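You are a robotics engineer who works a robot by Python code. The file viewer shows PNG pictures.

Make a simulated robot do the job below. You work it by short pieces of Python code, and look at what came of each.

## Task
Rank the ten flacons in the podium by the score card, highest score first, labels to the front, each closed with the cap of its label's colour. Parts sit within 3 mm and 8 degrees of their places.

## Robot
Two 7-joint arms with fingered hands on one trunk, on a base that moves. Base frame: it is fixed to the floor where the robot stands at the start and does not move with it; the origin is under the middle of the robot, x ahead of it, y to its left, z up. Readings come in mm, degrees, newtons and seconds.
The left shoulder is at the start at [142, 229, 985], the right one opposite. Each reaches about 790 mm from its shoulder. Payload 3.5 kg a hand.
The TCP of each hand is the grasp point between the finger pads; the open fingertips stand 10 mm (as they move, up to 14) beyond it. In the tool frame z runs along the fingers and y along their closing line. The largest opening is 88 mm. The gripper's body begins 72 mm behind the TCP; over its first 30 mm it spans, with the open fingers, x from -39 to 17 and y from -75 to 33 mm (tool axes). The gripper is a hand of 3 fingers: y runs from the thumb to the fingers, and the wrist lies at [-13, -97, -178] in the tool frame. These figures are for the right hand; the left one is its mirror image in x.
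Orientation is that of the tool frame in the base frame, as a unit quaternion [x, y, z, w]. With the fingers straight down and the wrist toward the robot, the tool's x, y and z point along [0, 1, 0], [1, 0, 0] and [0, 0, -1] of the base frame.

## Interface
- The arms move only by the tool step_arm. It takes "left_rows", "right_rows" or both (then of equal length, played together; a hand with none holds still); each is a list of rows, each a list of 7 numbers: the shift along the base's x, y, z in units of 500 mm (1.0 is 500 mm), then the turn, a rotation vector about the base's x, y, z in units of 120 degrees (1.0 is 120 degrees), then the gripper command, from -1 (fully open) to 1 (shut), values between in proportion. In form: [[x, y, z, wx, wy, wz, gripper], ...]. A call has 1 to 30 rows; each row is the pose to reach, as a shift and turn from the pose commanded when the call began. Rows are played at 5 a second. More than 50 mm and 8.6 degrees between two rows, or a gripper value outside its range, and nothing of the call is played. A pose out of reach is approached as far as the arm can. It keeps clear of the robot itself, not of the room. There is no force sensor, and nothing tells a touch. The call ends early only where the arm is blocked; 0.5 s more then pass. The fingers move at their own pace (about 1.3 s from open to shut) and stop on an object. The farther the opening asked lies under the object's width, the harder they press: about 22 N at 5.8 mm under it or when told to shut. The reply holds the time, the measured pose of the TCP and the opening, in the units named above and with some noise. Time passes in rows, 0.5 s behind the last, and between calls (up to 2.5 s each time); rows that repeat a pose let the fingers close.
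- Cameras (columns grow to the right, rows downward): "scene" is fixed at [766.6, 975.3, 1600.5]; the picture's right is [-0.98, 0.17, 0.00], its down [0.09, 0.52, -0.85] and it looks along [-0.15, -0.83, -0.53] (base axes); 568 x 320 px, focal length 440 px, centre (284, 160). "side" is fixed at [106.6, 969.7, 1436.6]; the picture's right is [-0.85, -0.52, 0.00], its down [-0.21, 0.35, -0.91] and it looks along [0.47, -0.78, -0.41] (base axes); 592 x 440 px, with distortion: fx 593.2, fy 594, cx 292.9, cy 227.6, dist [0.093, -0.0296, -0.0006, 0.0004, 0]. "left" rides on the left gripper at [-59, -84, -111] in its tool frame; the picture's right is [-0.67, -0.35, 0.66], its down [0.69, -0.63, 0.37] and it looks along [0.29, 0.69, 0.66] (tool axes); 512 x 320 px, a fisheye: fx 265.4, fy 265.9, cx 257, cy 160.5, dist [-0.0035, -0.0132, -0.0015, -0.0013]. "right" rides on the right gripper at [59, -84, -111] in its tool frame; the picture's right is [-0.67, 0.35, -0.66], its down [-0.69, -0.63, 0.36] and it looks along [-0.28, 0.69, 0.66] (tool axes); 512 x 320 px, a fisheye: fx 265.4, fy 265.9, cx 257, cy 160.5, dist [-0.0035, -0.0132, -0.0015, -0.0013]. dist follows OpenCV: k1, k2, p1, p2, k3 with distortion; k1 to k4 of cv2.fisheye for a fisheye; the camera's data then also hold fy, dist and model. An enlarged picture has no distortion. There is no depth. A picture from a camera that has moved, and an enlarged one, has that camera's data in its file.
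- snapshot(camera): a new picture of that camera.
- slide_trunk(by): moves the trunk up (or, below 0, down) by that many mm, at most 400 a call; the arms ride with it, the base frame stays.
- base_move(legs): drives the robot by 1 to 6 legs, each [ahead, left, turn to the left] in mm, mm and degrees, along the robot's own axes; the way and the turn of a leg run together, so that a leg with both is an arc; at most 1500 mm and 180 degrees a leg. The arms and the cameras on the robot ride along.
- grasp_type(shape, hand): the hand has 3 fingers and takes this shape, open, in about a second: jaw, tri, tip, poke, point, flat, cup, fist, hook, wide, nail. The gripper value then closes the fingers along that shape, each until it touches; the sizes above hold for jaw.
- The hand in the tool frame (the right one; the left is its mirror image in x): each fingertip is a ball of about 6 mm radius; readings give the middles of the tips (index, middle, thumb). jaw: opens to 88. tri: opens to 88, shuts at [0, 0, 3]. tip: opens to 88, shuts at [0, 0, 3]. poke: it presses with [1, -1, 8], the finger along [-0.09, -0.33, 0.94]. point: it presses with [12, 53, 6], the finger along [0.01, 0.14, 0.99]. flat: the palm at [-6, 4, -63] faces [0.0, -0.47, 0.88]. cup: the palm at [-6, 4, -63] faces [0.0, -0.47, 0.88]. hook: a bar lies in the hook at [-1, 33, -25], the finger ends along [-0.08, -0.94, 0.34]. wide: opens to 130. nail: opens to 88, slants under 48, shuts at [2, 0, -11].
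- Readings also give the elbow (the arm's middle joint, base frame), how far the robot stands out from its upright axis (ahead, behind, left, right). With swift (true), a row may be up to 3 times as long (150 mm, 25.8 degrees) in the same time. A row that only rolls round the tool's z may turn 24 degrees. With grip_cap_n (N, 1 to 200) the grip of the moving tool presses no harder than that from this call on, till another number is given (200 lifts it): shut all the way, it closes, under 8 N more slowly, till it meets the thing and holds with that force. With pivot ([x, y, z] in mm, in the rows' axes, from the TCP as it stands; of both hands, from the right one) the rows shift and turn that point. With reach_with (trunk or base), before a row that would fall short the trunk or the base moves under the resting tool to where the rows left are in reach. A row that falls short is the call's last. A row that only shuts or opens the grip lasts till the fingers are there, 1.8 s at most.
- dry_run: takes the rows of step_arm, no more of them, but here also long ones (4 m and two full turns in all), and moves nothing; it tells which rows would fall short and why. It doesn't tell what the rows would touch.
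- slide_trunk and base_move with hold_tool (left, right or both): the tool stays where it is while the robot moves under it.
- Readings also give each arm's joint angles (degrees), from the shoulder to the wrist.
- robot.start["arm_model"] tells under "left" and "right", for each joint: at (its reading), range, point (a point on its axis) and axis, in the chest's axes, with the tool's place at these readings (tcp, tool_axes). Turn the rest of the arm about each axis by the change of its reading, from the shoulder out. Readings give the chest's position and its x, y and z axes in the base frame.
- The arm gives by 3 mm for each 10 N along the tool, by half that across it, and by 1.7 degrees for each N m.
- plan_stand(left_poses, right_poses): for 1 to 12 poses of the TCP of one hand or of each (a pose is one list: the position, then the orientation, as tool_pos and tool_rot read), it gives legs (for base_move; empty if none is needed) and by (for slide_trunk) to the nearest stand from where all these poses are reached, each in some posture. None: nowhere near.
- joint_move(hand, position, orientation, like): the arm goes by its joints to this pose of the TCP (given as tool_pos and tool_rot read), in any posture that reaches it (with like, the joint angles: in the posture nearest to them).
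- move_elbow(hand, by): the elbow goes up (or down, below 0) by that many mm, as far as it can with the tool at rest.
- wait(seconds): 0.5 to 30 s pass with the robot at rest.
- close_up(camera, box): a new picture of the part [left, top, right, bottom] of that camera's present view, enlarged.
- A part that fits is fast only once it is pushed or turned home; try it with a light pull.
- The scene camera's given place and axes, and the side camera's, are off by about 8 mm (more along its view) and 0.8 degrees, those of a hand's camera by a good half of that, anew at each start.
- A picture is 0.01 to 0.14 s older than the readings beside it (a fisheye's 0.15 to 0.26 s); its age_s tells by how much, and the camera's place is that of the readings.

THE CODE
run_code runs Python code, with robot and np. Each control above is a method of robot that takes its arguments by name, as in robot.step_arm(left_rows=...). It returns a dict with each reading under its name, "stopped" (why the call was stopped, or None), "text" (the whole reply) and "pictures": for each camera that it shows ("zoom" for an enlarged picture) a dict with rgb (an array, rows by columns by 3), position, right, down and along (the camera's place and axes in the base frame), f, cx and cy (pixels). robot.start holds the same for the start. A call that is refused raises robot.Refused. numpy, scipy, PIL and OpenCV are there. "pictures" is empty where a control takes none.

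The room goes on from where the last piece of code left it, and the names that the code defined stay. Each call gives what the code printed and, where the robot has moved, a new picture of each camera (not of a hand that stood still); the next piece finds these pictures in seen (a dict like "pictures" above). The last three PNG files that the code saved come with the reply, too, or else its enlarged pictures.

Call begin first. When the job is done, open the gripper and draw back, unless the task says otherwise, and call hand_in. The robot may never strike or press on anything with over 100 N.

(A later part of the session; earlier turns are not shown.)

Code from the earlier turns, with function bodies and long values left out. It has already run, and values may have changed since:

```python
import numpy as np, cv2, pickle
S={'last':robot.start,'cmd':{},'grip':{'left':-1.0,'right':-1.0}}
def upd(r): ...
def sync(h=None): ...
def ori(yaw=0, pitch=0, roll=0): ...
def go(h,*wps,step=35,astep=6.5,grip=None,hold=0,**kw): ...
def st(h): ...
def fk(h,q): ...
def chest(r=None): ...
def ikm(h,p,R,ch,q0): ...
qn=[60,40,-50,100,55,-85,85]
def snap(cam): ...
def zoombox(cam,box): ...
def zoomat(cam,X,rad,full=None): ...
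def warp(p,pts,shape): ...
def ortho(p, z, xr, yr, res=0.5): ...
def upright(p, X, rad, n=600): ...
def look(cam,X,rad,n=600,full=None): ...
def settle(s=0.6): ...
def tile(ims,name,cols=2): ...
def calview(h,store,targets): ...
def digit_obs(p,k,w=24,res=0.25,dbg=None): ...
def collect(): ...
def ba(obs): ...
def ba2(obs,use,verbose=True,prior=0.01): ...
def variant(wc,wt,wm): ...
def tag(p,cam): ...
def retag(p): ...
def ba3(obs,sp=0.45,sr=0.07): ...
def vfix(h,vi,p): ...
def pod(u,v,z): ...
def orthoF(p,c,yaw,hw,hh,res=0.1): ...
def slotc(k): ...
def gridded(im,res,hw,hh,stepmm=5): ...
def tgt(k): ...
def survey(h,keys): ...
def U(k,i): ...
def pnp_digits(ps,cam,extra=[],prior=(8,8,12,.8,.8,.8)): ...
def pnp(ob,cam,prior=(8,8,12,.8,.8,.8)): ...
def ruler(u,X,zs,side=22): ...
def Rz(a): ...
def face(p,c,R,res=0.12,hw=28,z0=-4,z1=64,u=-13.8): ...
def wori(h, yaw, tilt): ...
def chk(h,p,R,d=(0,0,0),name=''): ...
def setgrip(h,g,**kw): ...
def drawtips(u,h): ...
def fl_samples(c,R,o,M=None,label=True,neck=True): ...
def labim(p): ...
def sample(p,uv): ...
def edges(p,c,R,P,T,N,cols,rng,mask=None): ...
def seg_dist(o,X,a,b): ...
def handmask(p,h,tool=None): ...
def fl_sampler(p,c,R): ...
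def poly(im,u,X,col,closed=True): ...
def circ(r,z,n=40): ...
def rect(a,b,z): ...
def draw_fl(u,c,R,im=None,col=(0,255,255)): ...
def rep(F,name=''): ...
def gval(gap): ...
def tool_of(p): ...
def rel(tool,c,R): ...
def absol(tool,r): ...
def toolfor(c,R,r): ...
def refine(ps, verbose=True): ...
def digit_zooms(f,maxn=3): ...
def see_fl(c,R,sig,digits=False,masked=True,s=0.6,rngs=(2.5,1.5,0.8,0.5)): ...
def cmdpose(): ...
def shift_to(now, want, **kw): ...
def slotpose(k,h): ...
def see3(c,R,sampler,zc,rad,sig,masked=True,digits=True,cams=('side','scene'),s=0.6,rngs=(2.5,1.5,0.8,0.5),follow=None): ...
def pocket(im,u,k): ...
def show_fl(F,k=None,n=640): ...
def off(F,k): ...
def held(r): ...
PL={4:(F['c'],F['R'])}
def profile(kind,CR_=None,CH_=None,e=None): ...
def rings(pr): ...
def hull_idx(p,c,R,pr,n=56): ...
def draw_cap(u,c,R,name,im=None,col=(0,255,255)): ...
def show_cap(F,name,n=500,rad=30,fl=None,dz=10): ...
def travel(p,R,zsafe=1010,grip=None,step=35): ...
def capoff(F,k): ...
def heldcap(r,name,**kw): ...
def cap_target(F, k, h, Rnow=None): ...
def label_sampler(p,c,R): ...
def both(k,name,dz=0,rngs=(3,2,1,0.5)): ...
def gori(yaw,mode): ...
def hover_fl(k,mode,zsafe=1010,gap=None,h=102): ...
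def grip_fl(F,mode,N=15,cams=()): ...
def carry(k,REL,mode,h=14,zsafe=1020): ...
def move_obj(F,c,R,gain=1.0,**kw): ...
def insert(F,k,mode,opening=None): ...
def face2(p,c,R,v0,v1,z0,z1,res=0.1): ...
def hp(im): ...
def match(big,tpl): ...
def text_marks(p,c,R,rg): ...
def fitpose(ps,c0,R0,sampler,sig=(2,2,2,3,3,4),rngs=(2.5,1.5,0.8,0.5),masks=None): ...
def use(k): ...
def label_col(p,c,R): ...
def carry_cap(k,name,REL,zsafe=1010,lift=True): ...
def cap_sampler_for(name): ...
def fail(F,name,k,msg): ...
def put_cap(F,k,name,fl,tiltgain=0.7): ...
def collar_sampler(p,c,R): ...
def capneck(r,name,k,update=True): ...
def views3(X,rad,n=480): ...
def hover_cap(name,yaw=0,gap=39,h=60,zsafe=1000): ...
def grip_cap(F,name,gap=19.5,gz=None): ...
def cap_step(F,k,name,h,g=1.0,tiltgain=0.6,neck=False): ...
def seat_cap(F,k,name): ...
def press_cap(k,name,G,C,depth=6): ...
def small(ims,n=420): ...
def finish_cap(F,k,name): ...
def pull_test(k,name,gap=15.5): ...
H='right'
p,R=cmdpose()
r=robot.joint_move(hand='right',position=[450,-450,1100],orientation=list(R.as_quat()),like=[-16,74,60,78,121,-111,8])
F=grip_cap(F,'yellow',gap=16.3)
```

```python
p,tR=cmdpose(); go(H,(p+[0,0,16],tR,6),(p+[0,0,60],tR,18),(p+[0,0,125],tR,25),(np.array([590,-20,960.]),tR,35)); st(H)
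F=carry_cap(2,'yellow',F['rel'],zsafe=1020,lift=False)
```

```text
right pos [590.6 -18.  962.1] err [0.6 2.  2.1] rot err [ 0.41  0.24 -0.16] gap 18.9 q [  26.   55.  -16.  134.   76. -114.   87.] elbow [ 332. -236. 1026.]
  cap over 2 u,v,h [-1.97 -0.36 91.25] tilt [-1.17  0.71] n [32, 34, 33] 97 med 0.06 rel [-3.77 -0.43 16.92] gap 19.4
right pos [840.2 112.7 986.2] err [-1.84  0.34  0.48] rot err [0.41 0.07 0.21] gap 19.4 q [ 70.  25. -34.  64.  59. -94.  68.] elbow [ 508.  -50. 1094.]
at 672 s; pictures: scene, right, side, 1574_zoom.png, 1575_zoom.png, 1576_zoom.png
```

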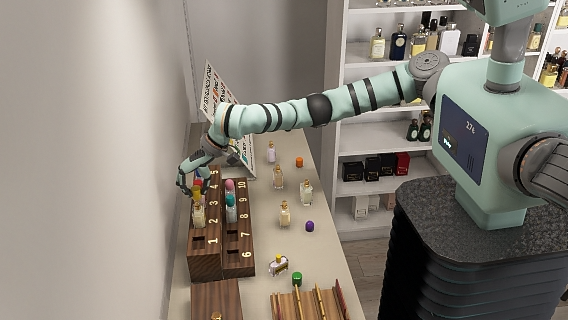

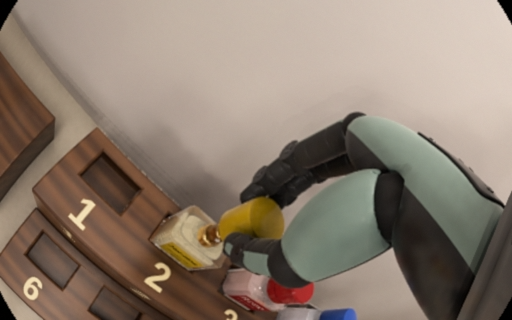

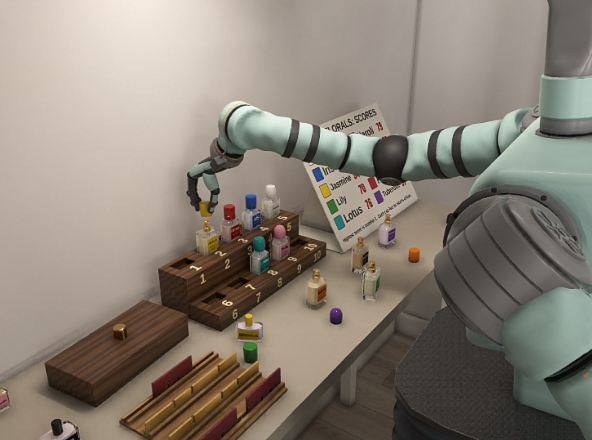

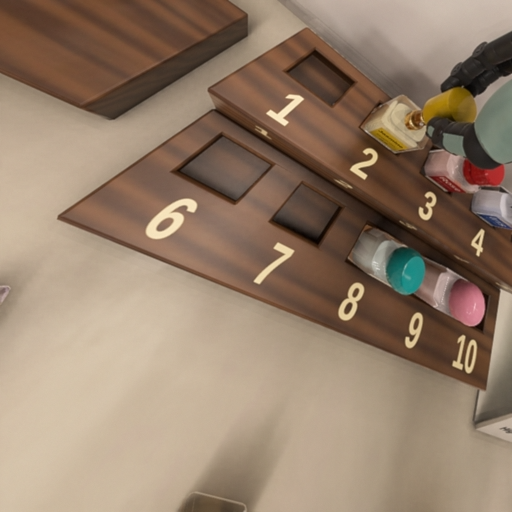

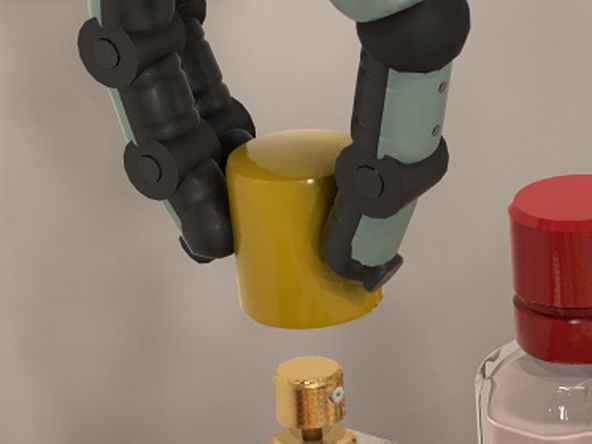

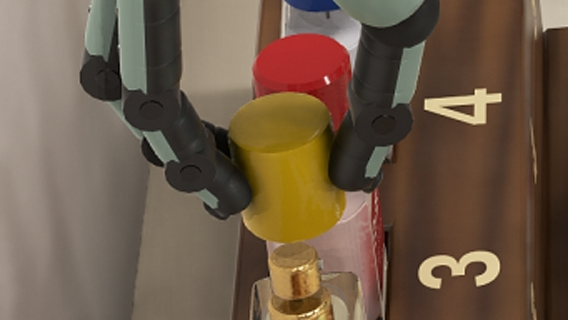

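```python
finish_cap(F,2,'yellow'); st(H)
```

```text
cap over 2 u,v,h [ 0.45 -0.39 81.91] tilt [0.67 0.83] n [31, 32, 33] 96 med 0.06 rel [-3.55 -0.35 17.13] gap 18.8
   flacon [ -0.23  -0.32 -12.84] [57, 64, 10] 131  cap over 2 u,v,h [-0.78  0.02 65.98] tilt [1.12 0.59] n [29, 33, 34] 94 med 0.05 rel [-3.52 -0.36 17.17] gap 19.4
   flacon [ -0.25  -0.32 -12.81] [60, 65, 12] 137  cap over 2 u,v,h [ 0.33  0.49 67.38] tilt [0.87 0.27] n [27, 33, 34] 94 med 0.02 rel [-3.81 -0.31 17.24] gap 19.4
   flacon [ -0.13  -0.46 -12.96] [62, 65, 12] 139  cap over 2 u,v,h [-0.69 -0.04 67.8 ] tilt [0.91 0.4 ] n [29, 32, 32] 93 med 0.04 rel [-4.3  -0.25 17.22] gap 19.4
   flacon [ -0.26  -0.3  -12.81] [63, 65, 12] 140  cap over 2 u,v,h [ 0.46 -0.68 67.12] tilt [0.6  0.18] n [30, 32, 33] 95 med 0.05 rel [-4.24 -0.33 17.22] gap 19.4
  cap over 2 u,v,h [ 0.4  -0.43 61.25] tilt [-0.9  -0.86] n [31, 32, 37] 100 med 0.05 rel [-4.34 -0.14 16.91] gap 19.9
  cap over 2 u,v,h [ 0.31  0.43 58.22] tilt [-1.27 -0.44] n [30, 32, 35] 97 med 0.06 rel [-3.99 -0.21 16.88] gap 19.9
released:
  slot 2 offset u,v,h [ -0.11  -0.56 -13.14] turn [-0.04  0.17  0.05] n [56, 56, 0] 111 med 0.05 rel [ -3.44  -3.14 108.31] gap 36.1
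  cap on flacon [ 0.32  0.35 57.17] tilt [-0.39 -0.91 -0.  ] 156 155
  over cap, error [ 0.67 -0.75  0.05]
right pos [843.1 112.2 971.7] err [-0.64 -0.18  7.  ] rot err [ 0.3  -0.82  0.21] gap 0.2 q [ 69.  24. -35.  63.  57. -90.  66.] elbow [ 506.  -46. 1088.]
  slot 2 offset u,v,h [ -0.15  -0.37 -13.16] turn [-0.11  0.11  0.26] n [56, 56, 0] 111 med 0.04 rel [ -4.33  -1.88 105.59] gap 36.8
  cap on flacon [-0.06  0.07 57.59] tilt [-0.48 -0.9  -0.  ] 153 153
  grip 19.7 [[5.3, 17.0, 2.6], [-9.1, 15.1, 3.9], [-0.7, -16.6, 2.1]]
pull:
  slot 2 offset u,v,h [-0.38  0.06 -9.84] turn [ 0.58 -0.34 -0.06] n [48, 56, 0] 104 med 0.04 rel [-0.74  0.37 75.42] gap 19.9
  cap on flacon [-0.03  0.04 57.64] tilt [-0.45 -0.48 -0.  ] 117 117
HOLDS 3.3
  slot 2 offset u,v,h [ -0.53   0.99 -13.08] turn [-0.16  0.08 -0.2 ] n [56, 56, 0] 111 med 0.04 rel [ -0.29  -0.92 124.81] gap 36.7
  cap on flacon [ 0.02  0.03 57.51] tilt [-0.06 -0.78 -0.  ] 163 163
right pos [ 843.2  109.2 1003.1] err [ 0.89 -0.61  2.23] rot err [ 0.15 -0.33  0.05] gap 36.7 q [ 71.  25. -32.  65.  59. -96.  67.] elbow [ 509.  -47. 1098.]
at 706 s; pictures: scene, right, side, b.png
```

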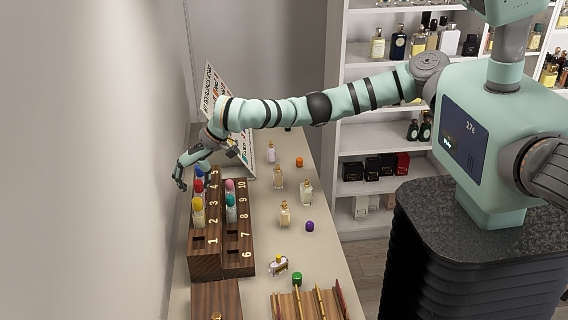

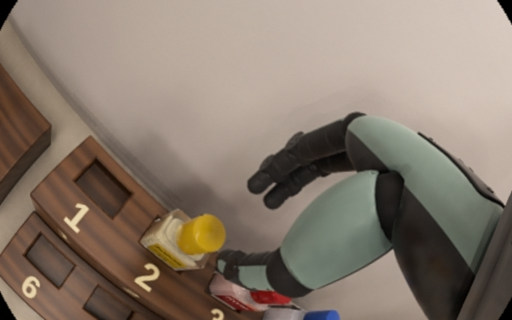

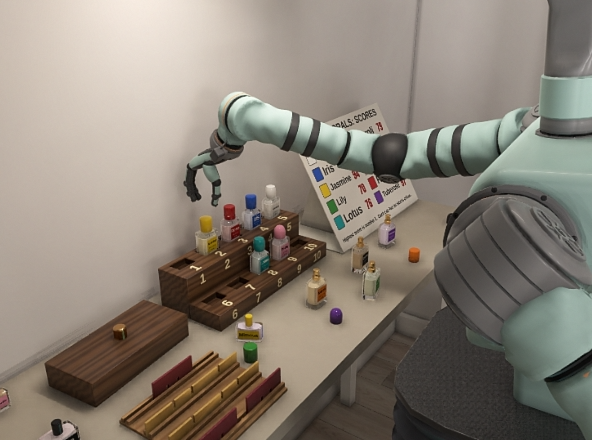

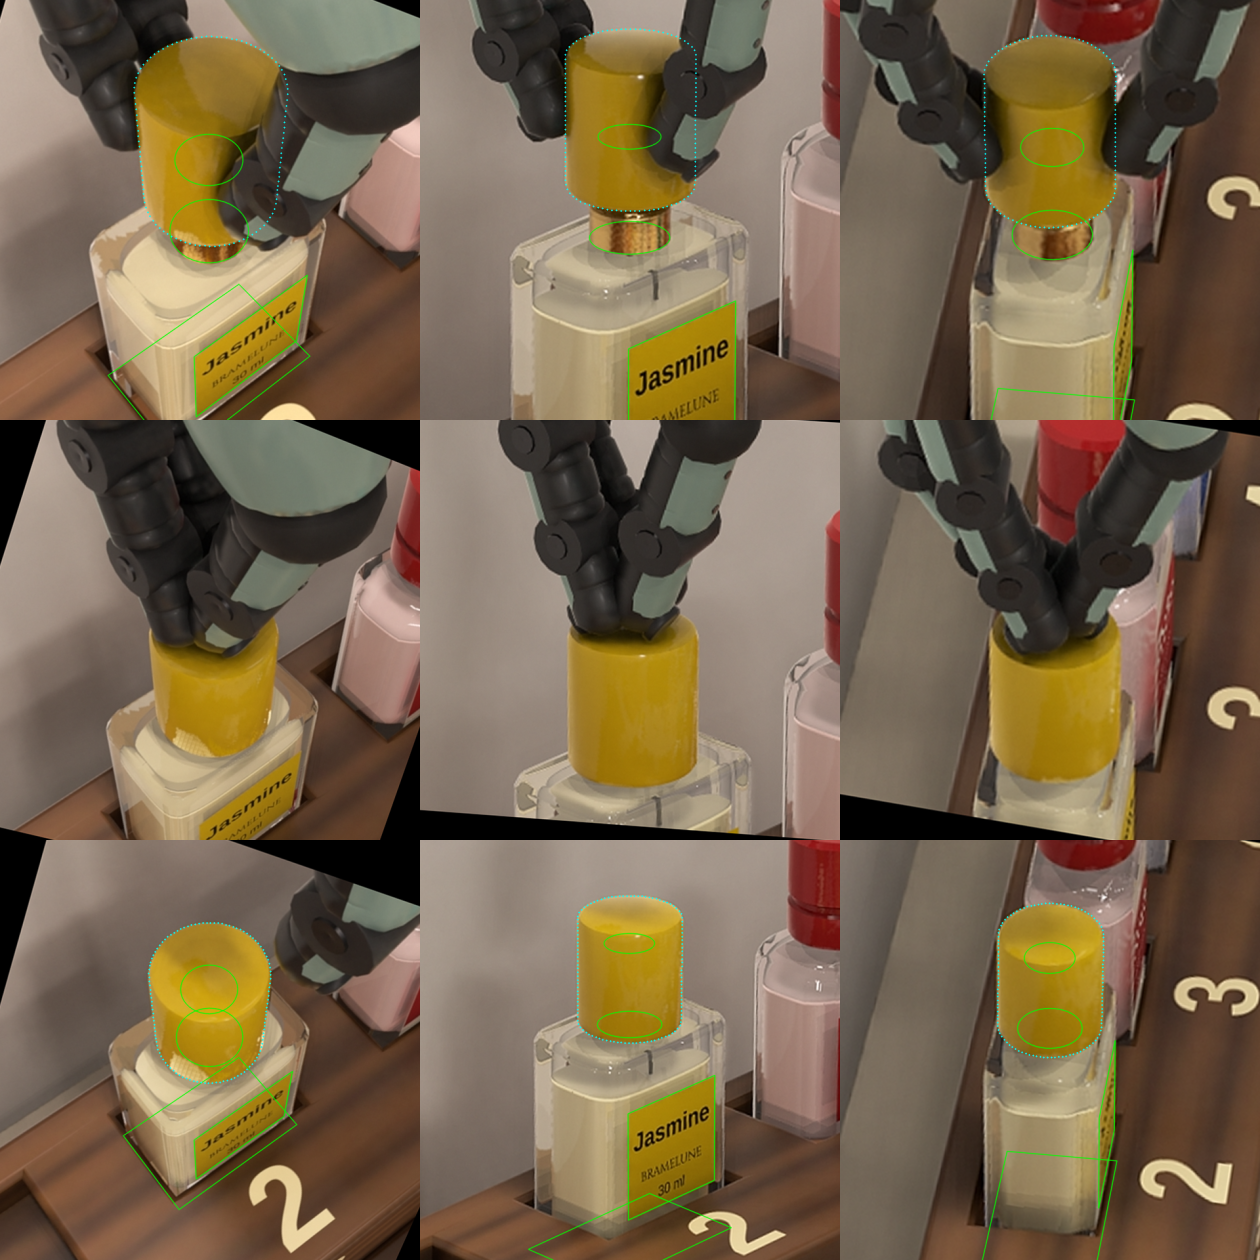

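```python
use('tub'); p,tR=cmdpose()
go(H,(np.r_[p[:2],1020],tR,20),(np.array([700,30,1020.]),tR,35),(np.array([620,-60,950.]),tR,35)); st(H)
F=hover_fl('tub','d',zsafe=940); tile(show_fl(F),'a.png',3)
```

```text
right pos [619.4 -58.9 948.6] err [-0.6  1.1 -1.4] rot err [ 0.32 -0.01 -0.44] gap 36.7 q [  23.   55.  -12.  126.   72. -106.   78.] elbow [ 316. -242. 1023.]
tub c [ 605.21 -276.34  800.79] yaw/tilt [-9.72 -0.   -0.01] x [-0.18  0.43 -0.01 -0.01 -0.    0.07] n 89 89 med 0.03
 hover rel [ -1.77  -0.16 101.35]
right pos [ 605.2 -275.9  902.2] err [-0.28 -0.09 -0.6 ] rot err [ 0.4  -0.12 -0.28] gap 43.6 q [  2.  58.  14. 102.  74. -80.  37.] elbow [ 223. -263. 1025.]
at 712 s; pictures: scene, right, side, a.png
```

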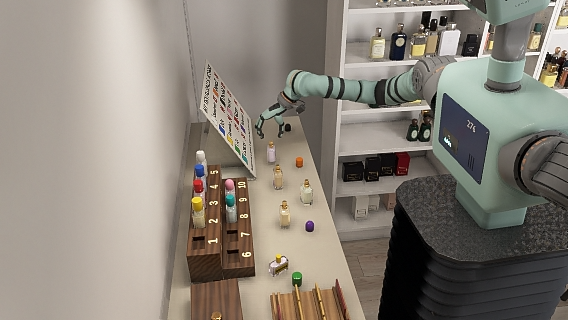

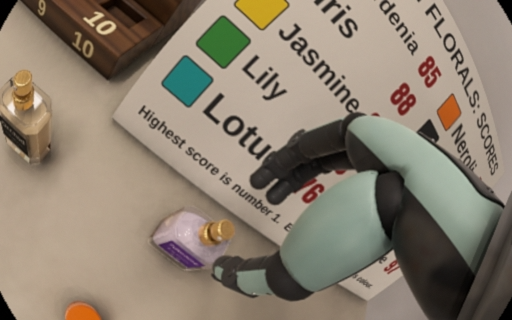

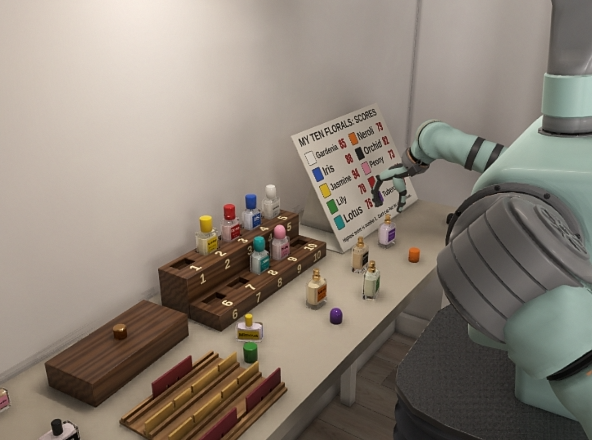

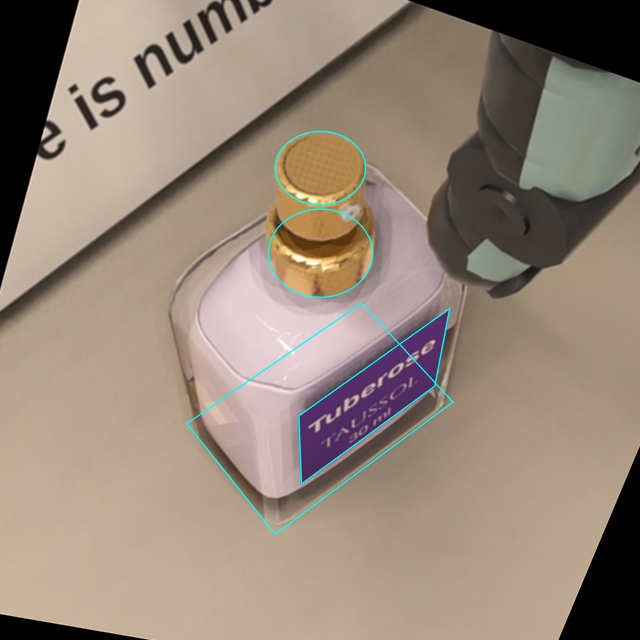

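```python
F=grip_fl(F,'d'); tile(small(F['ims']),'a.png',3); st(H)
```

```text
low rel [-1.85  0.78 37.87] [53] 53
 held c [ 603.89 -276.78  801.03] yaw/tilt [-11.22  -0.25  -0.07] x [-0.68  0.36  0.12 -0.07 -0.21 -1.49] n 44 44 med 0.02
 held rel [-1.71 -0.19 37.64] gap 22.5 [[4.1, 16.8, 2.7], [-8.3, 16.6, 2.9], [0.0, -17.6, 1.9]]
right pos [ 604.1 -275.3  839. ] err [-1.31  0.49  0.06] rot err [ 0.4  -0.12 -0.35] gap 22.5 q [  1.  51.  11.  96.  66. -72.  30.] elbow [ 222. -245.  995.]
at 718 s; pictures: scene, right, side, a.png
```

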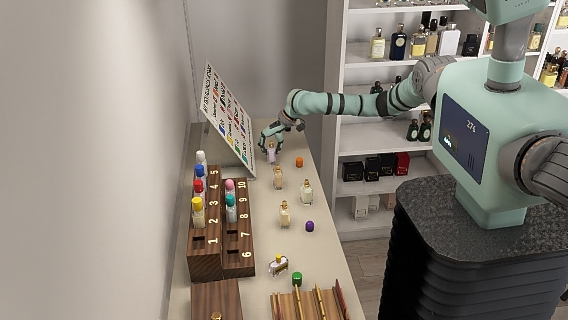

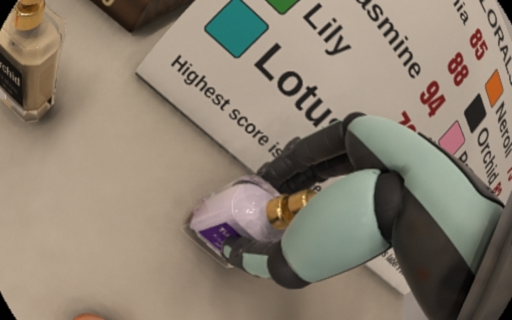

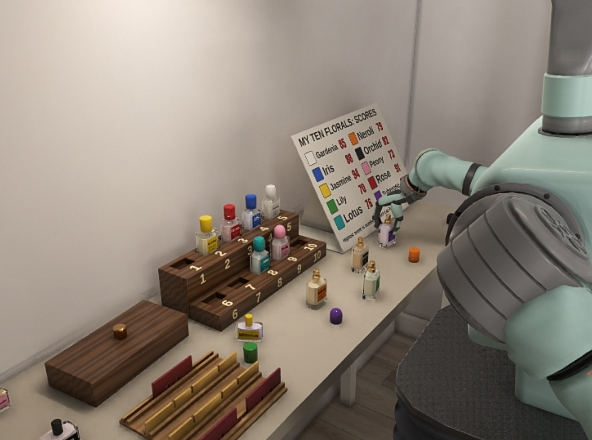

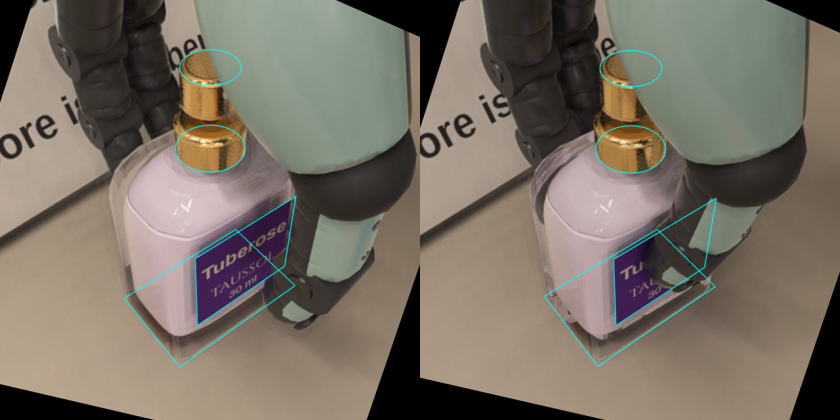

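```python
F=carry(1,F['rel'],'d',zsafe=1020); F=held(F['rel']); off(F,1); tile(show_fl(F,1),'a.png',3)
```

```text
slot 1 offset u,v,h [-1.12  2.65 15.11] turn [ 1.05  0.43 -1.81] n [43, 68, 55] 164 med 0.03 rel [-0.58 -0.63 37.85] gap 21.8
right pos [845.6 186.  942.7] err [-0.83  0.48  0.18] rot err [ 0.32 -0.01 -0.12] gap 21.8 q [ 76.  16. -44.  50.  55. -83.  70.] elbow [ 513.   11. 1105.]
  slot 1 offset u,v,h [-1.13  2.57 15.17] turn [ 1.08  0.46 -1.62] n [43, 68, 55] 164 med 0.03 rel [-0.55 -0.72 37.92] gap 21.8
at 727 s; pictures: scene, right, side, a.png
```

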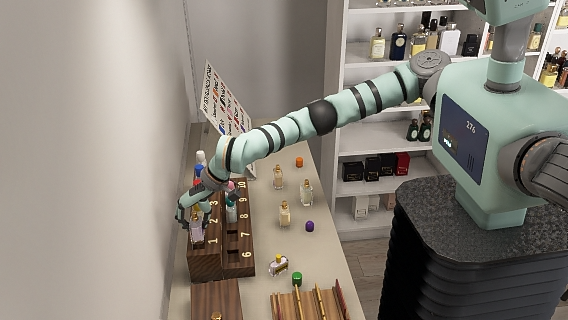

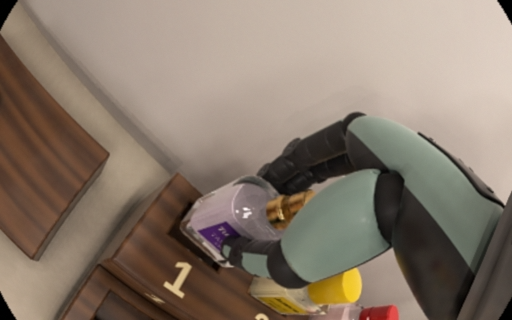

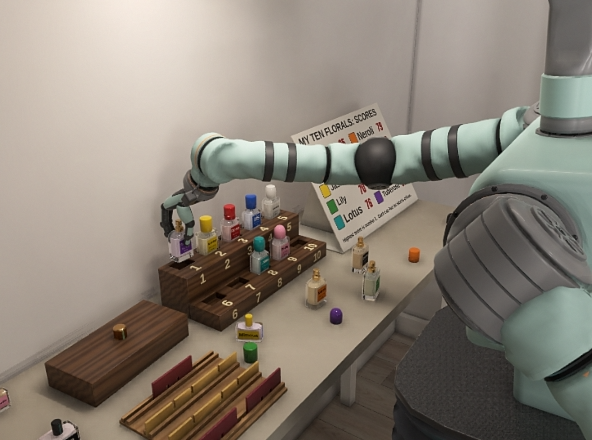

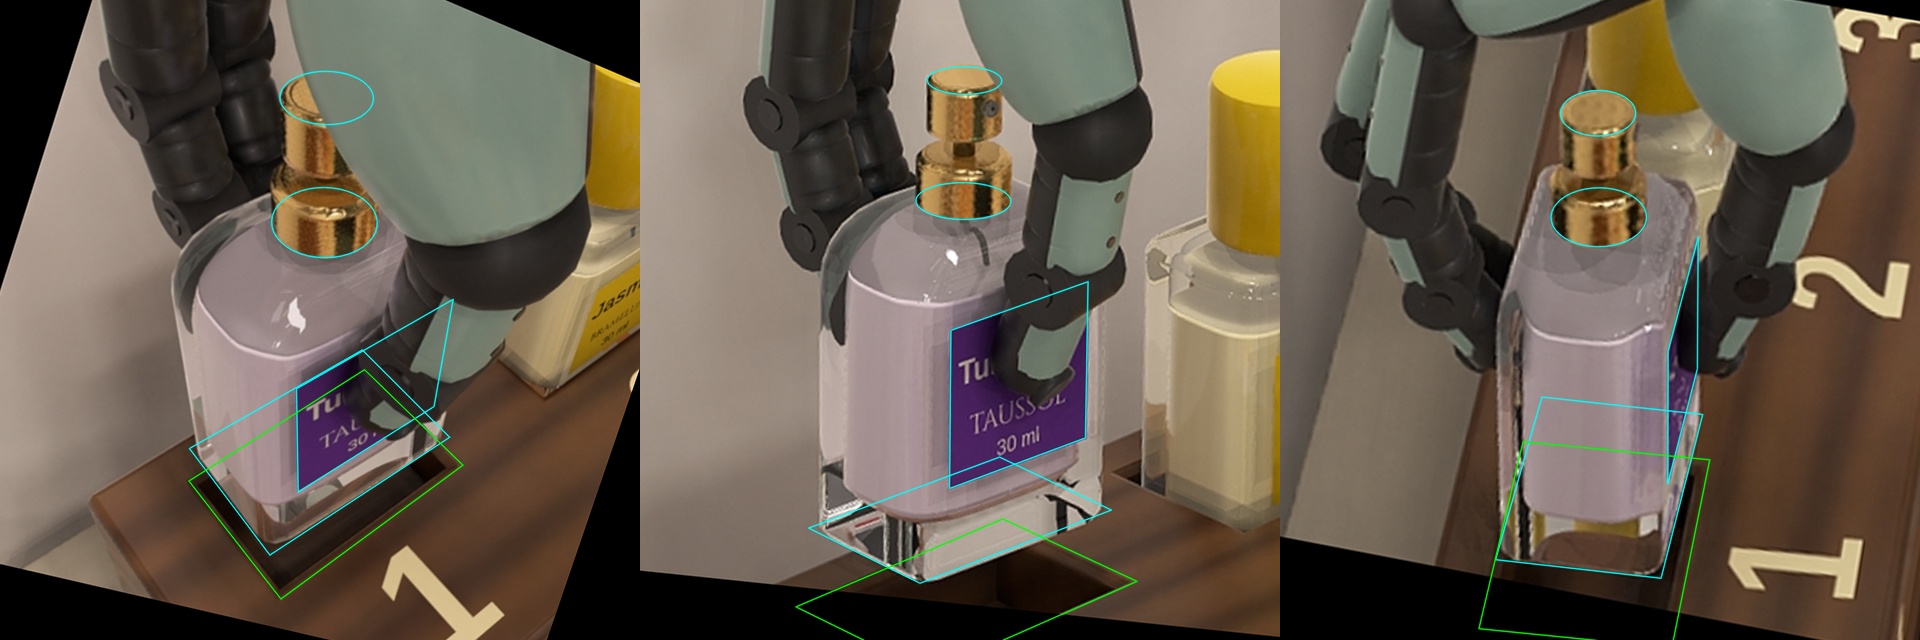

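```python
F=insert(F,1,'d'); st(H)
```

```text
slot 1 offset u,v,h [ 0.3  -0.87  2.99] turn [-0.34 -0.17  0.17] n [43, 67, 33] 128 med 0.04 rel [-1.33 -0.64 37.97] gap 21.4
  slot 1 offset u,v,h [ 0.39 -1.02  3.91] turn [-0.36 -0.14  1.42] n [44, 67, 33] 143 med 0.02 rel [-1.4  -0.61 37.97] gap 21.4
  slot 1 offset u,v,h [-0.6   0.61  3.05] turn [0.17 0.37 0.44] n [45, 67, 34] 143 med 0.03 rel [-1.44 -0.59 38.07] gap 21.4
  slot 1 offset u,v,h [ 0.14  0.05 -4.57] turn [0.04 0.34 0.44] n [43, 66, 31] 137 med 0.04 rel [-1.23 -0.58 38.1 ] gap 21.2
  slot 1 offset u,v,h [ -0.35   0.29 -13.23] turn [-0.05 -0.1   0.1 ] n [43, 66, 31] 140 med 0.04 rel [-1.48 -0.35 37.9 ] gap 21.5
placed:
  slot 1 offset u,v,h [ -0.35   0.31 -13.17] turn [-0.01 -0.19  0.07] n [89, 90, 29] 208 med 0.03 rel [ -0.84  -1.85 109.67] gap 40.9
right pos [847.3 186.1 986.5] err [0.21 1.72 1.02] rot err [ 0.24  0.04 -0.05] gap 40.9 q [ 79.  17. -43.  52.  59. -89.  71.] elbow [ 518.    7. 1123.]
at 739 s; pictures: scene, right, side, b.png
```

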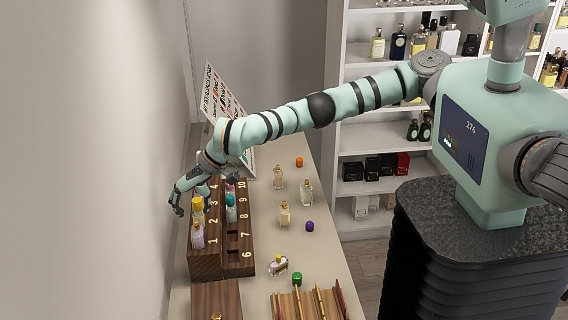

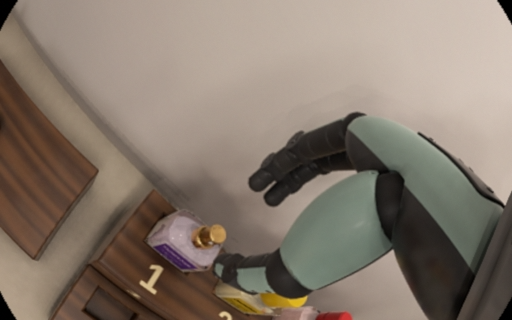

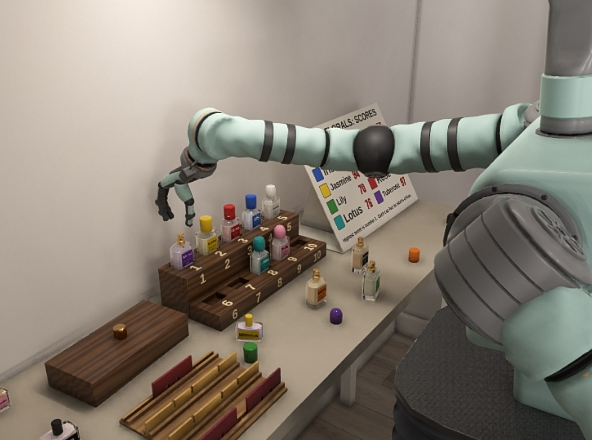

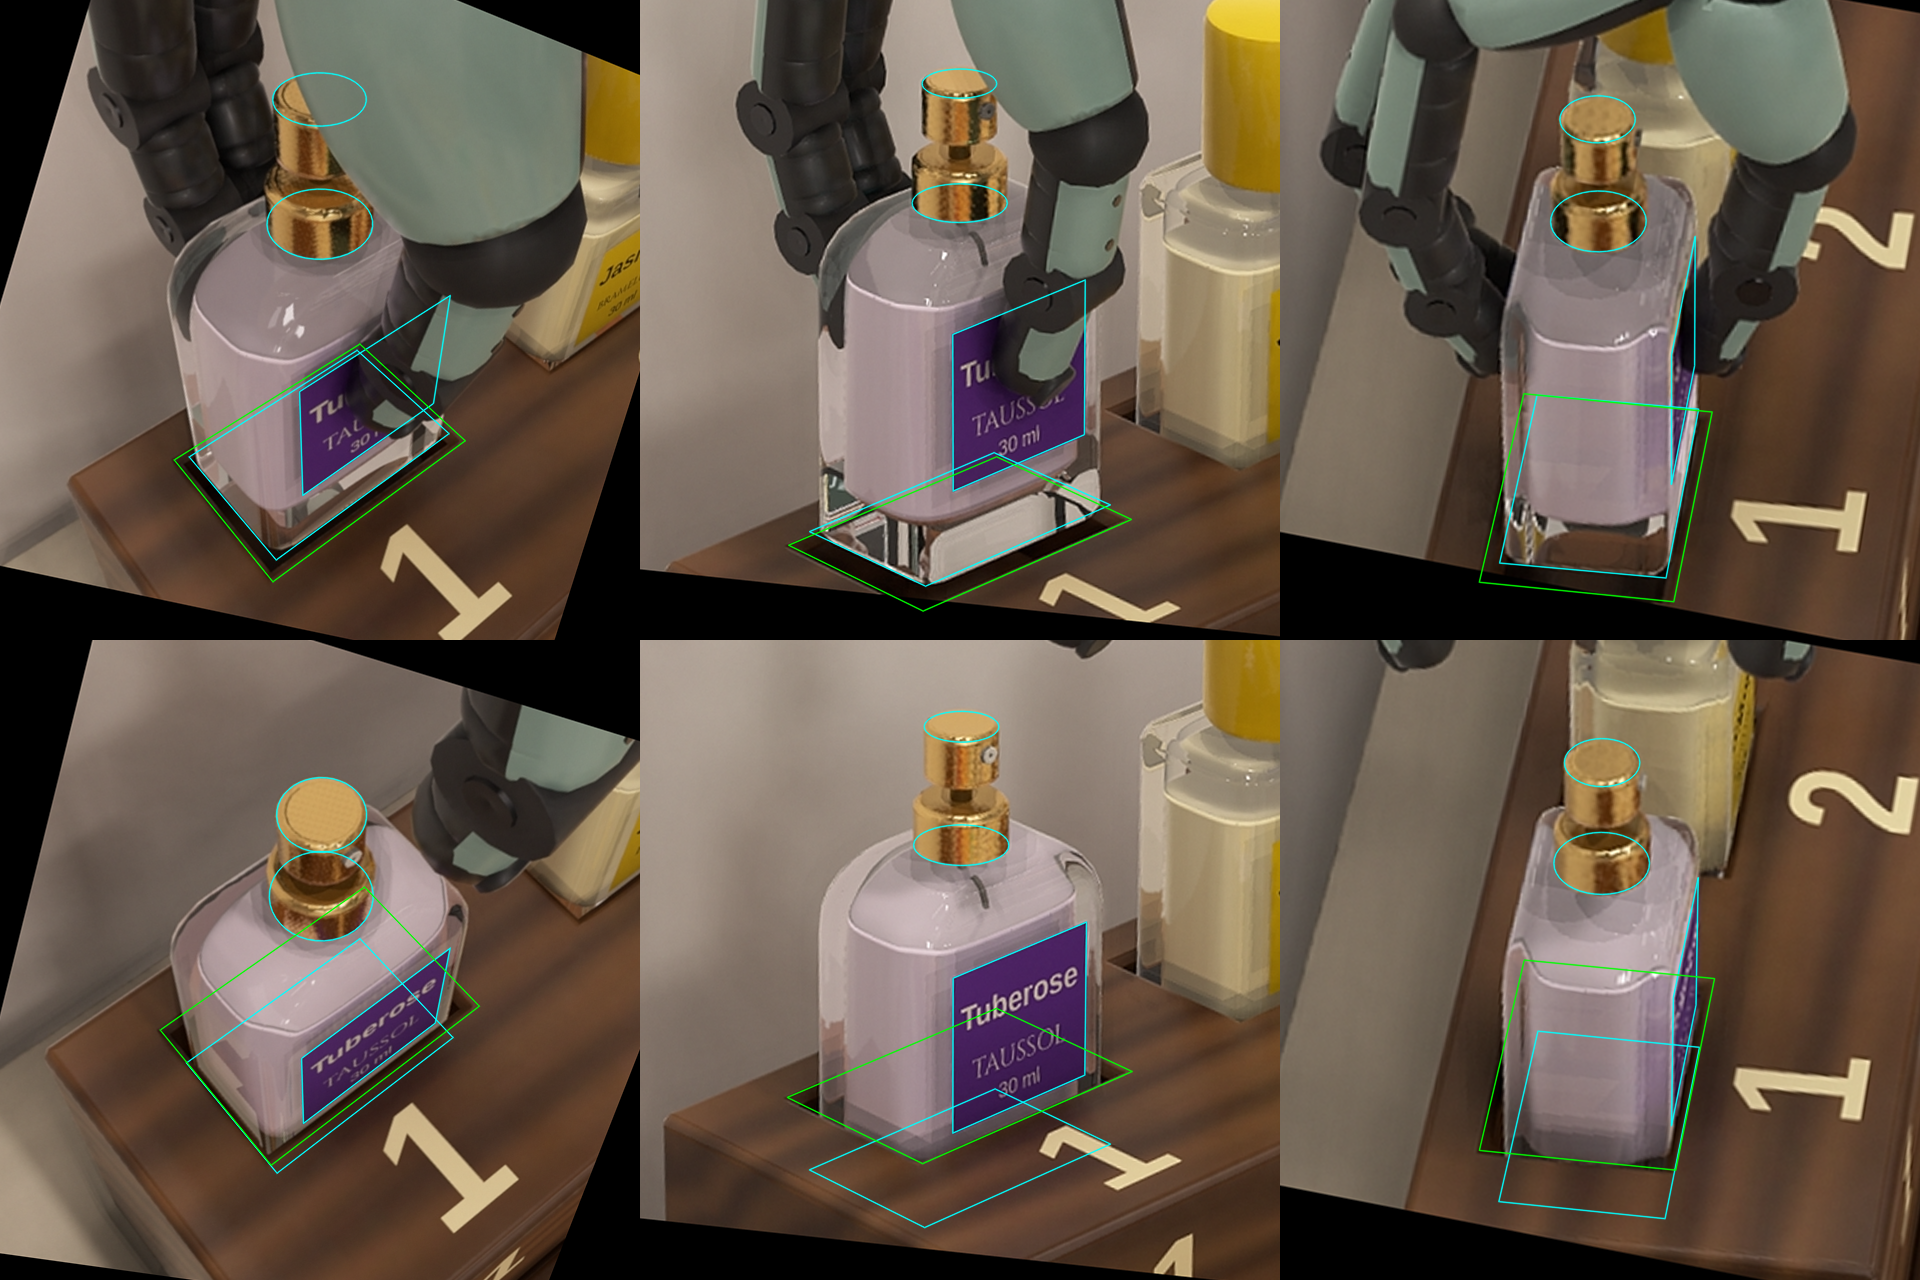

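```python
qnow=np.array(S['last']['right_joint_angles']) if 'right_joint_angles' in S['last'] else None
print([k for k in S['last'].keys()])
for yaw in (0,25,45,87):
  for z in (816,860,960):
    q,e,m=ikm(H,np.array([552,87.,z]),ori(yaw),chest(),np.array(qn,float)); print(yaw,z,q.round(),round(e,2),round(m,1))
```

```text
['stopped', 'text', 't', 'left_tool_pos', 'left_tool_rot', 'left_finger_gap', 'left_shape', 'left_fingertips', 'left_joint angles', 'left_elbow', 'right_tool_pos', 'right_tool_rot', 'right_finger_gap', 'right_shape', 'right_fingertips', 'right_joint angles', 'right_elbow', 'trunk travel left (down, up)', 'robot x, y, heading', 'stands out', 'chest position', 'chest axes', 'pictures']
0 816 [  22.   40.  -46.  126.   39. -103.   94.] 0.01 18.1
0 860 [  28.   43.  -46.  132.   50. -112.  102.] 0.01 12.4
0 960 [  59.   60.  -59.  141.   77. -115.  125.] 0.01 3.2
25 816 [ 23.  49. -45. 125.  45. -78.  63.] 0.0 19.0
25 860 [ 27.  52. -43. 131.  53. -86.  68.] 0.01 13.4
25 960 [ 42.  60. -40. 139.  75. -97.  80.] 0.01 5.1
45 816 [ 26.  54. -46. 121.  58. -64.  35.] 0.0 22.8
45 860 [ 27.  55. -40. 126.  65. -73.  38.] 0.0 17.5
45 960 [ 39.  62. -34. 134.  83. -84.  49.] 0.01 9.7
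87 816 [ 34.  53. -45. 107. 100. -70. -25.] 0.0 36.7
87 860 [ 38.  57. -45. 112. 104. -71. -20.] 0.0 31.6
87 960 [ 47.  64. -40. 120. 117. -78.  -9.] 0.0 24.4
at 739 s; pictures: none, as the robot has not moved
```

```python
p,tR=cmdpose()
go(H,(np.r_[p[:2],1010],tR,20),(np.array([680,140,1000.]),ori(25),35),(np.array([620,120,950.]),ori(45),35)); st(H)
F=hover_cap('purple',yaw=45,zsafe=930); st(H); tile(show_cap(F,'purple'),'a.png',3)
```

```text
right pos [620.2 121.1 949.9] err [ 0.2  1.1 -0.1] rot err [ 0.19  0.17 -0.18] gap 41.0 q [ 43.  45. -33. 119.  82. -92.  43.] elbow [ 414. -181. 1030.]
purple hover rel [-2.78  0.63 61.11] c [552.26  87.08 800.71] [49] 46
right pos [549.8  88.7 861.9] err [-1.21  0.42  1.1 ] rot err [ 0.3   0.12 -0.18] gap 39.8 q [ 22.  49. -33. 127.  67. -80.  35.] elbow [ 316. -211.  987.]
at 745 s; pictures: scene, right, side, a.png
```

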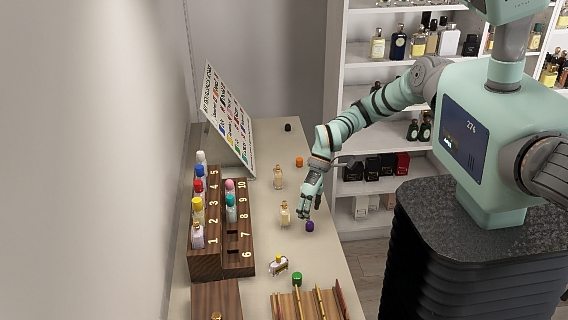

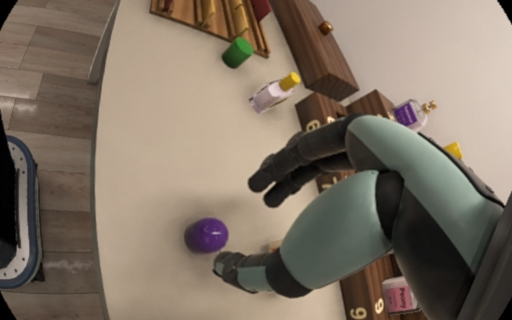

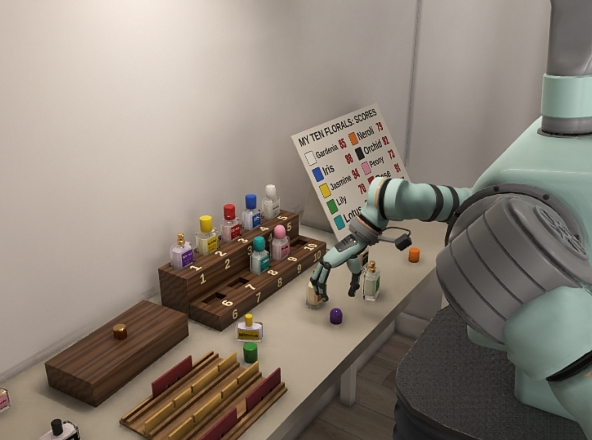

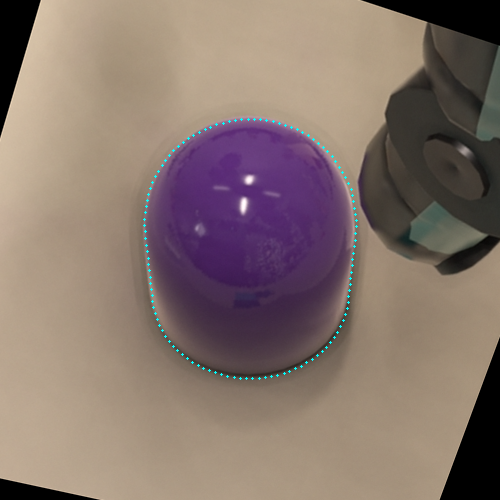

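```python
F=grip_cap(F,'purple',gap=16.3); tile(small(F['ims']),'a.png',3); st(H)
```

```text
low rel [-1.78  0.33 14.98] [47] 39
 held rel [-2.04 -0.04 15.03] tilt [ 0.25  0.43 -0.  ] [27] 24 gap 19.3 [[4.8, 13.6, 2.6], [-10.1, 14.4, 2.4], [0.9, -14.3, 2.4]]
right pos [551.6  88.7 815.7] err [-0.8   0.75  1.22] rot err [ 0.19  0.17 -0.18] gap 19.3 q [ 18.  45. -34. 121.  60. -74.  28.] elbow [ 300. -198.  966.]
at 751 s; pictures: scene, right, side, a.png
```

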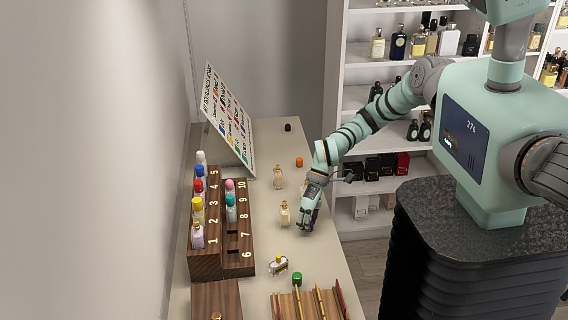

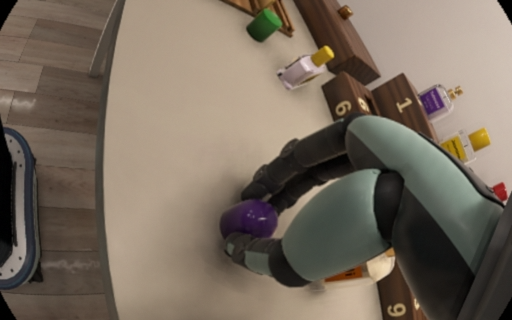

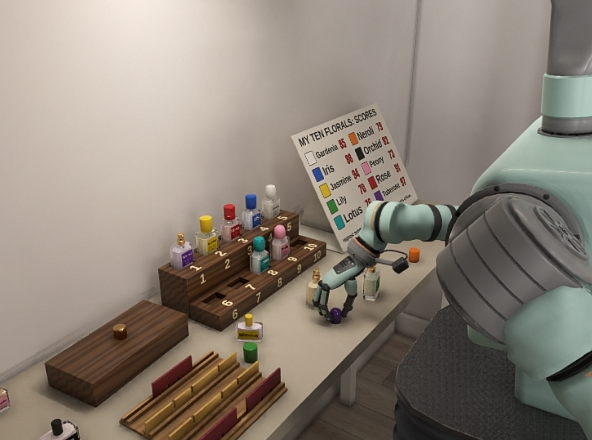

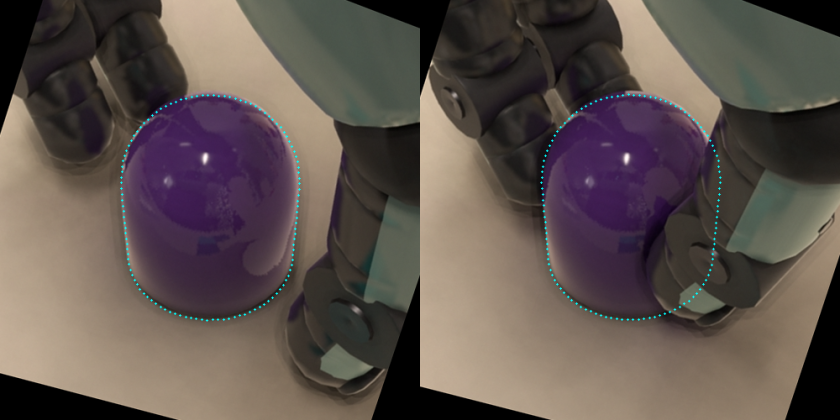

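```python
p,tR=cmdpose(); go(H,(p+[0,0,16],tR,6),(p+[0,0,60],tR,18),(p+[0,0,110],tR,25),(np.array([660,150,960.]),ori(30),30)); st(H)
F=carry_cap(1,'purple',F['rel'],zsafe=1005,lift=False); tile(small(show_cap(F,'purple',640,40,PL[1],-5)),'a.png',3)
```

```text
right pos [660.5 151.4 958.6] err [ 0.5  1.4 -1.4] rot err [ 0.29  0.5  -0.26] gap 17.3 q [  50.   38.  -37.  112.   74. -100.   62.] elbow [ 445. -136. 1035.]
  cap over 1 u,v,h [-0.64 -0.18 89.55] tilt [-0.73  0.82] n [27, 30, 33] 87 med 0.07 rel [-3.05 -0.26 16.21] gap 15.6
right pos [845.4 187.8 982.8] err [-0.57  1.62  0.06] rot err [ 0.16 -0.17 -0.28] gap 15.6 q [ 78.  16. -41.  53.  57. -90.  72.] elbow [ 517.    7. 1120.]
at 758 s; pictures: scene, right, side, a.png
```

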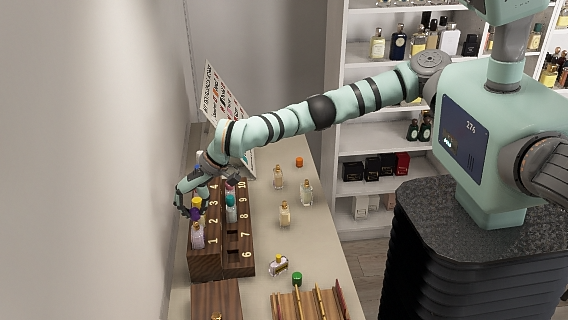

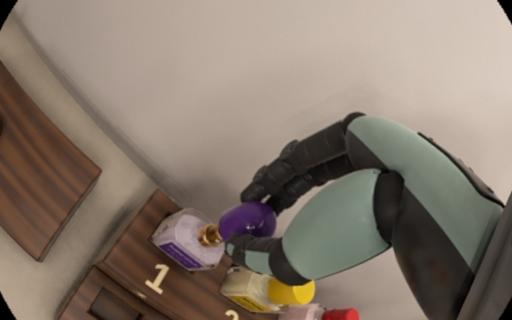

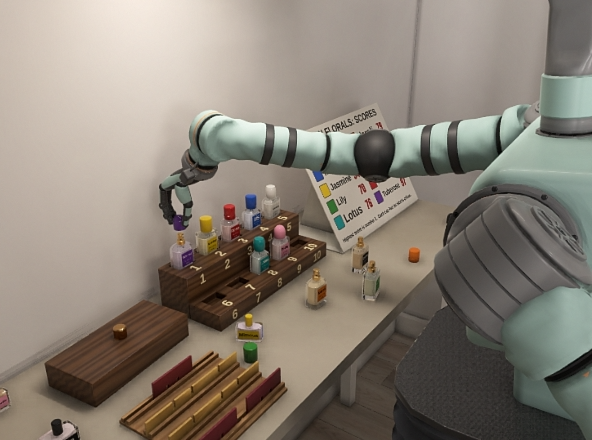

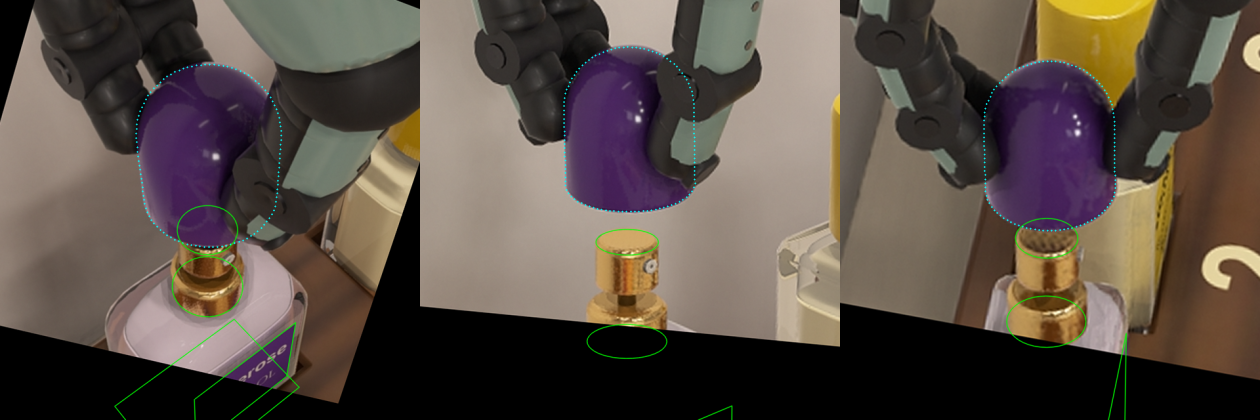

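```python
finish_cap(F,1,'purple'); st(H)
```

```text
cap over 1 u,v,h [ 0.26  0.45 82.26] tilt [-1.1   0.85] n [27, 32, 32] 85 med 0.06 rel [-2.87 -0.28 16.54] gap 15.8
   flacon [ -0.49   0.48 -13.06] [63, 65, 10] 138  cap over 1 u,v,h [ 0.16 -0.26 66.63] tilt [-1.53  0.02] n [29, 32, 31] 87 med 0.06 rel [-2.94 -0.03 16.38] gap 17.5
  cap over 1 u,v,h [-0.15 -0.35 62.45] tilt [-2.04 -0.14] n [29, 34, 32] 90 med 0.07 rel [-3.31 -0.27 16.62] gap 18.0
  cap over 1 u,v,h [-0.16 -0.75 57.44] tilt [-0.95 -0.88] n [30, 33, 33] 90 med 0.07 rel [-3.12  0.04 16.58] gap 17.7
released:
  slot 1 offset u,v,h [ -0.39   0.41 -13.05] turn [ 0.13 -0.24  0.29] n [56, 56, 0] 112 med 0.02 rel [ -3.51  -1.54 106.09] gap 33.9
  cap on flacon [ 0.03 -0.65 57.16] tilt [-1.29 -1.01 -0.  ] 154 153
  over cap, error [ 0.13 -0.75 -0.45]
right pos [845.3 184.7 969.3] err [-0.69  0.81  5.05] rot err [ 0.24 -0.09 -0.28] gap 0.0 q [ 76.  16. -41.  52.  55. -88.  70.] elbow [ 516.   10. 1110.]
  slot 1 offset u,v,h [ -0.39   0.31 -13.03] turn [ 0.07 -0.23  0.25] n [56, 56, 0] 112 med 0.03 rel [ -0.69  -0.34 104.28] gap 35.3
  cap on flacon [ 0.12 -0.12 57.64] tilt [-1.69 -1.08 -0.  ] 157 153
  grip 16.7 [[5.4, 14.5, 4.0], [-9.0, 14.2, 2.7], [-0.1, -12.8, 1.5]]
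pull:
  slot 1 offset u,v,h [-0.08 -0.5  -9.73] turn [ 0.15 -0.98  0.7 ] n [45, 56, 0] 101 med 0.03 rel [-1.55  1.46 73.28] gap 17.8
  cap on flacon [-0.1  -0.07 57.62] tilt [-1.12  0.14 -0.  ] 101 96
HOLDS 3.3
  slot 1 offset u,v,h [ -0.24  -0.18 -13.06] turn [ 0.13 -0.25  0.23] n [56, 56, 0] 112 med 0.02 rel [ -2.     1.02 121.43] gap 37.7
  cap on flacon [ 0.16 -0.05 57.6 ] tilt [-1.25 -1.12 -0.  ] 158 155
right pos [845.3 185.  998.1] err [-0.04  0.93 -0.72] rot err [ 0.24  0.08 -0.12] gap 37.7 q [ 79.  17. -40.  54.  58. -92.  72.] elbow [ 519.    5. 1124.]
at 790 s; pictures: scene, right, side, b.png
```

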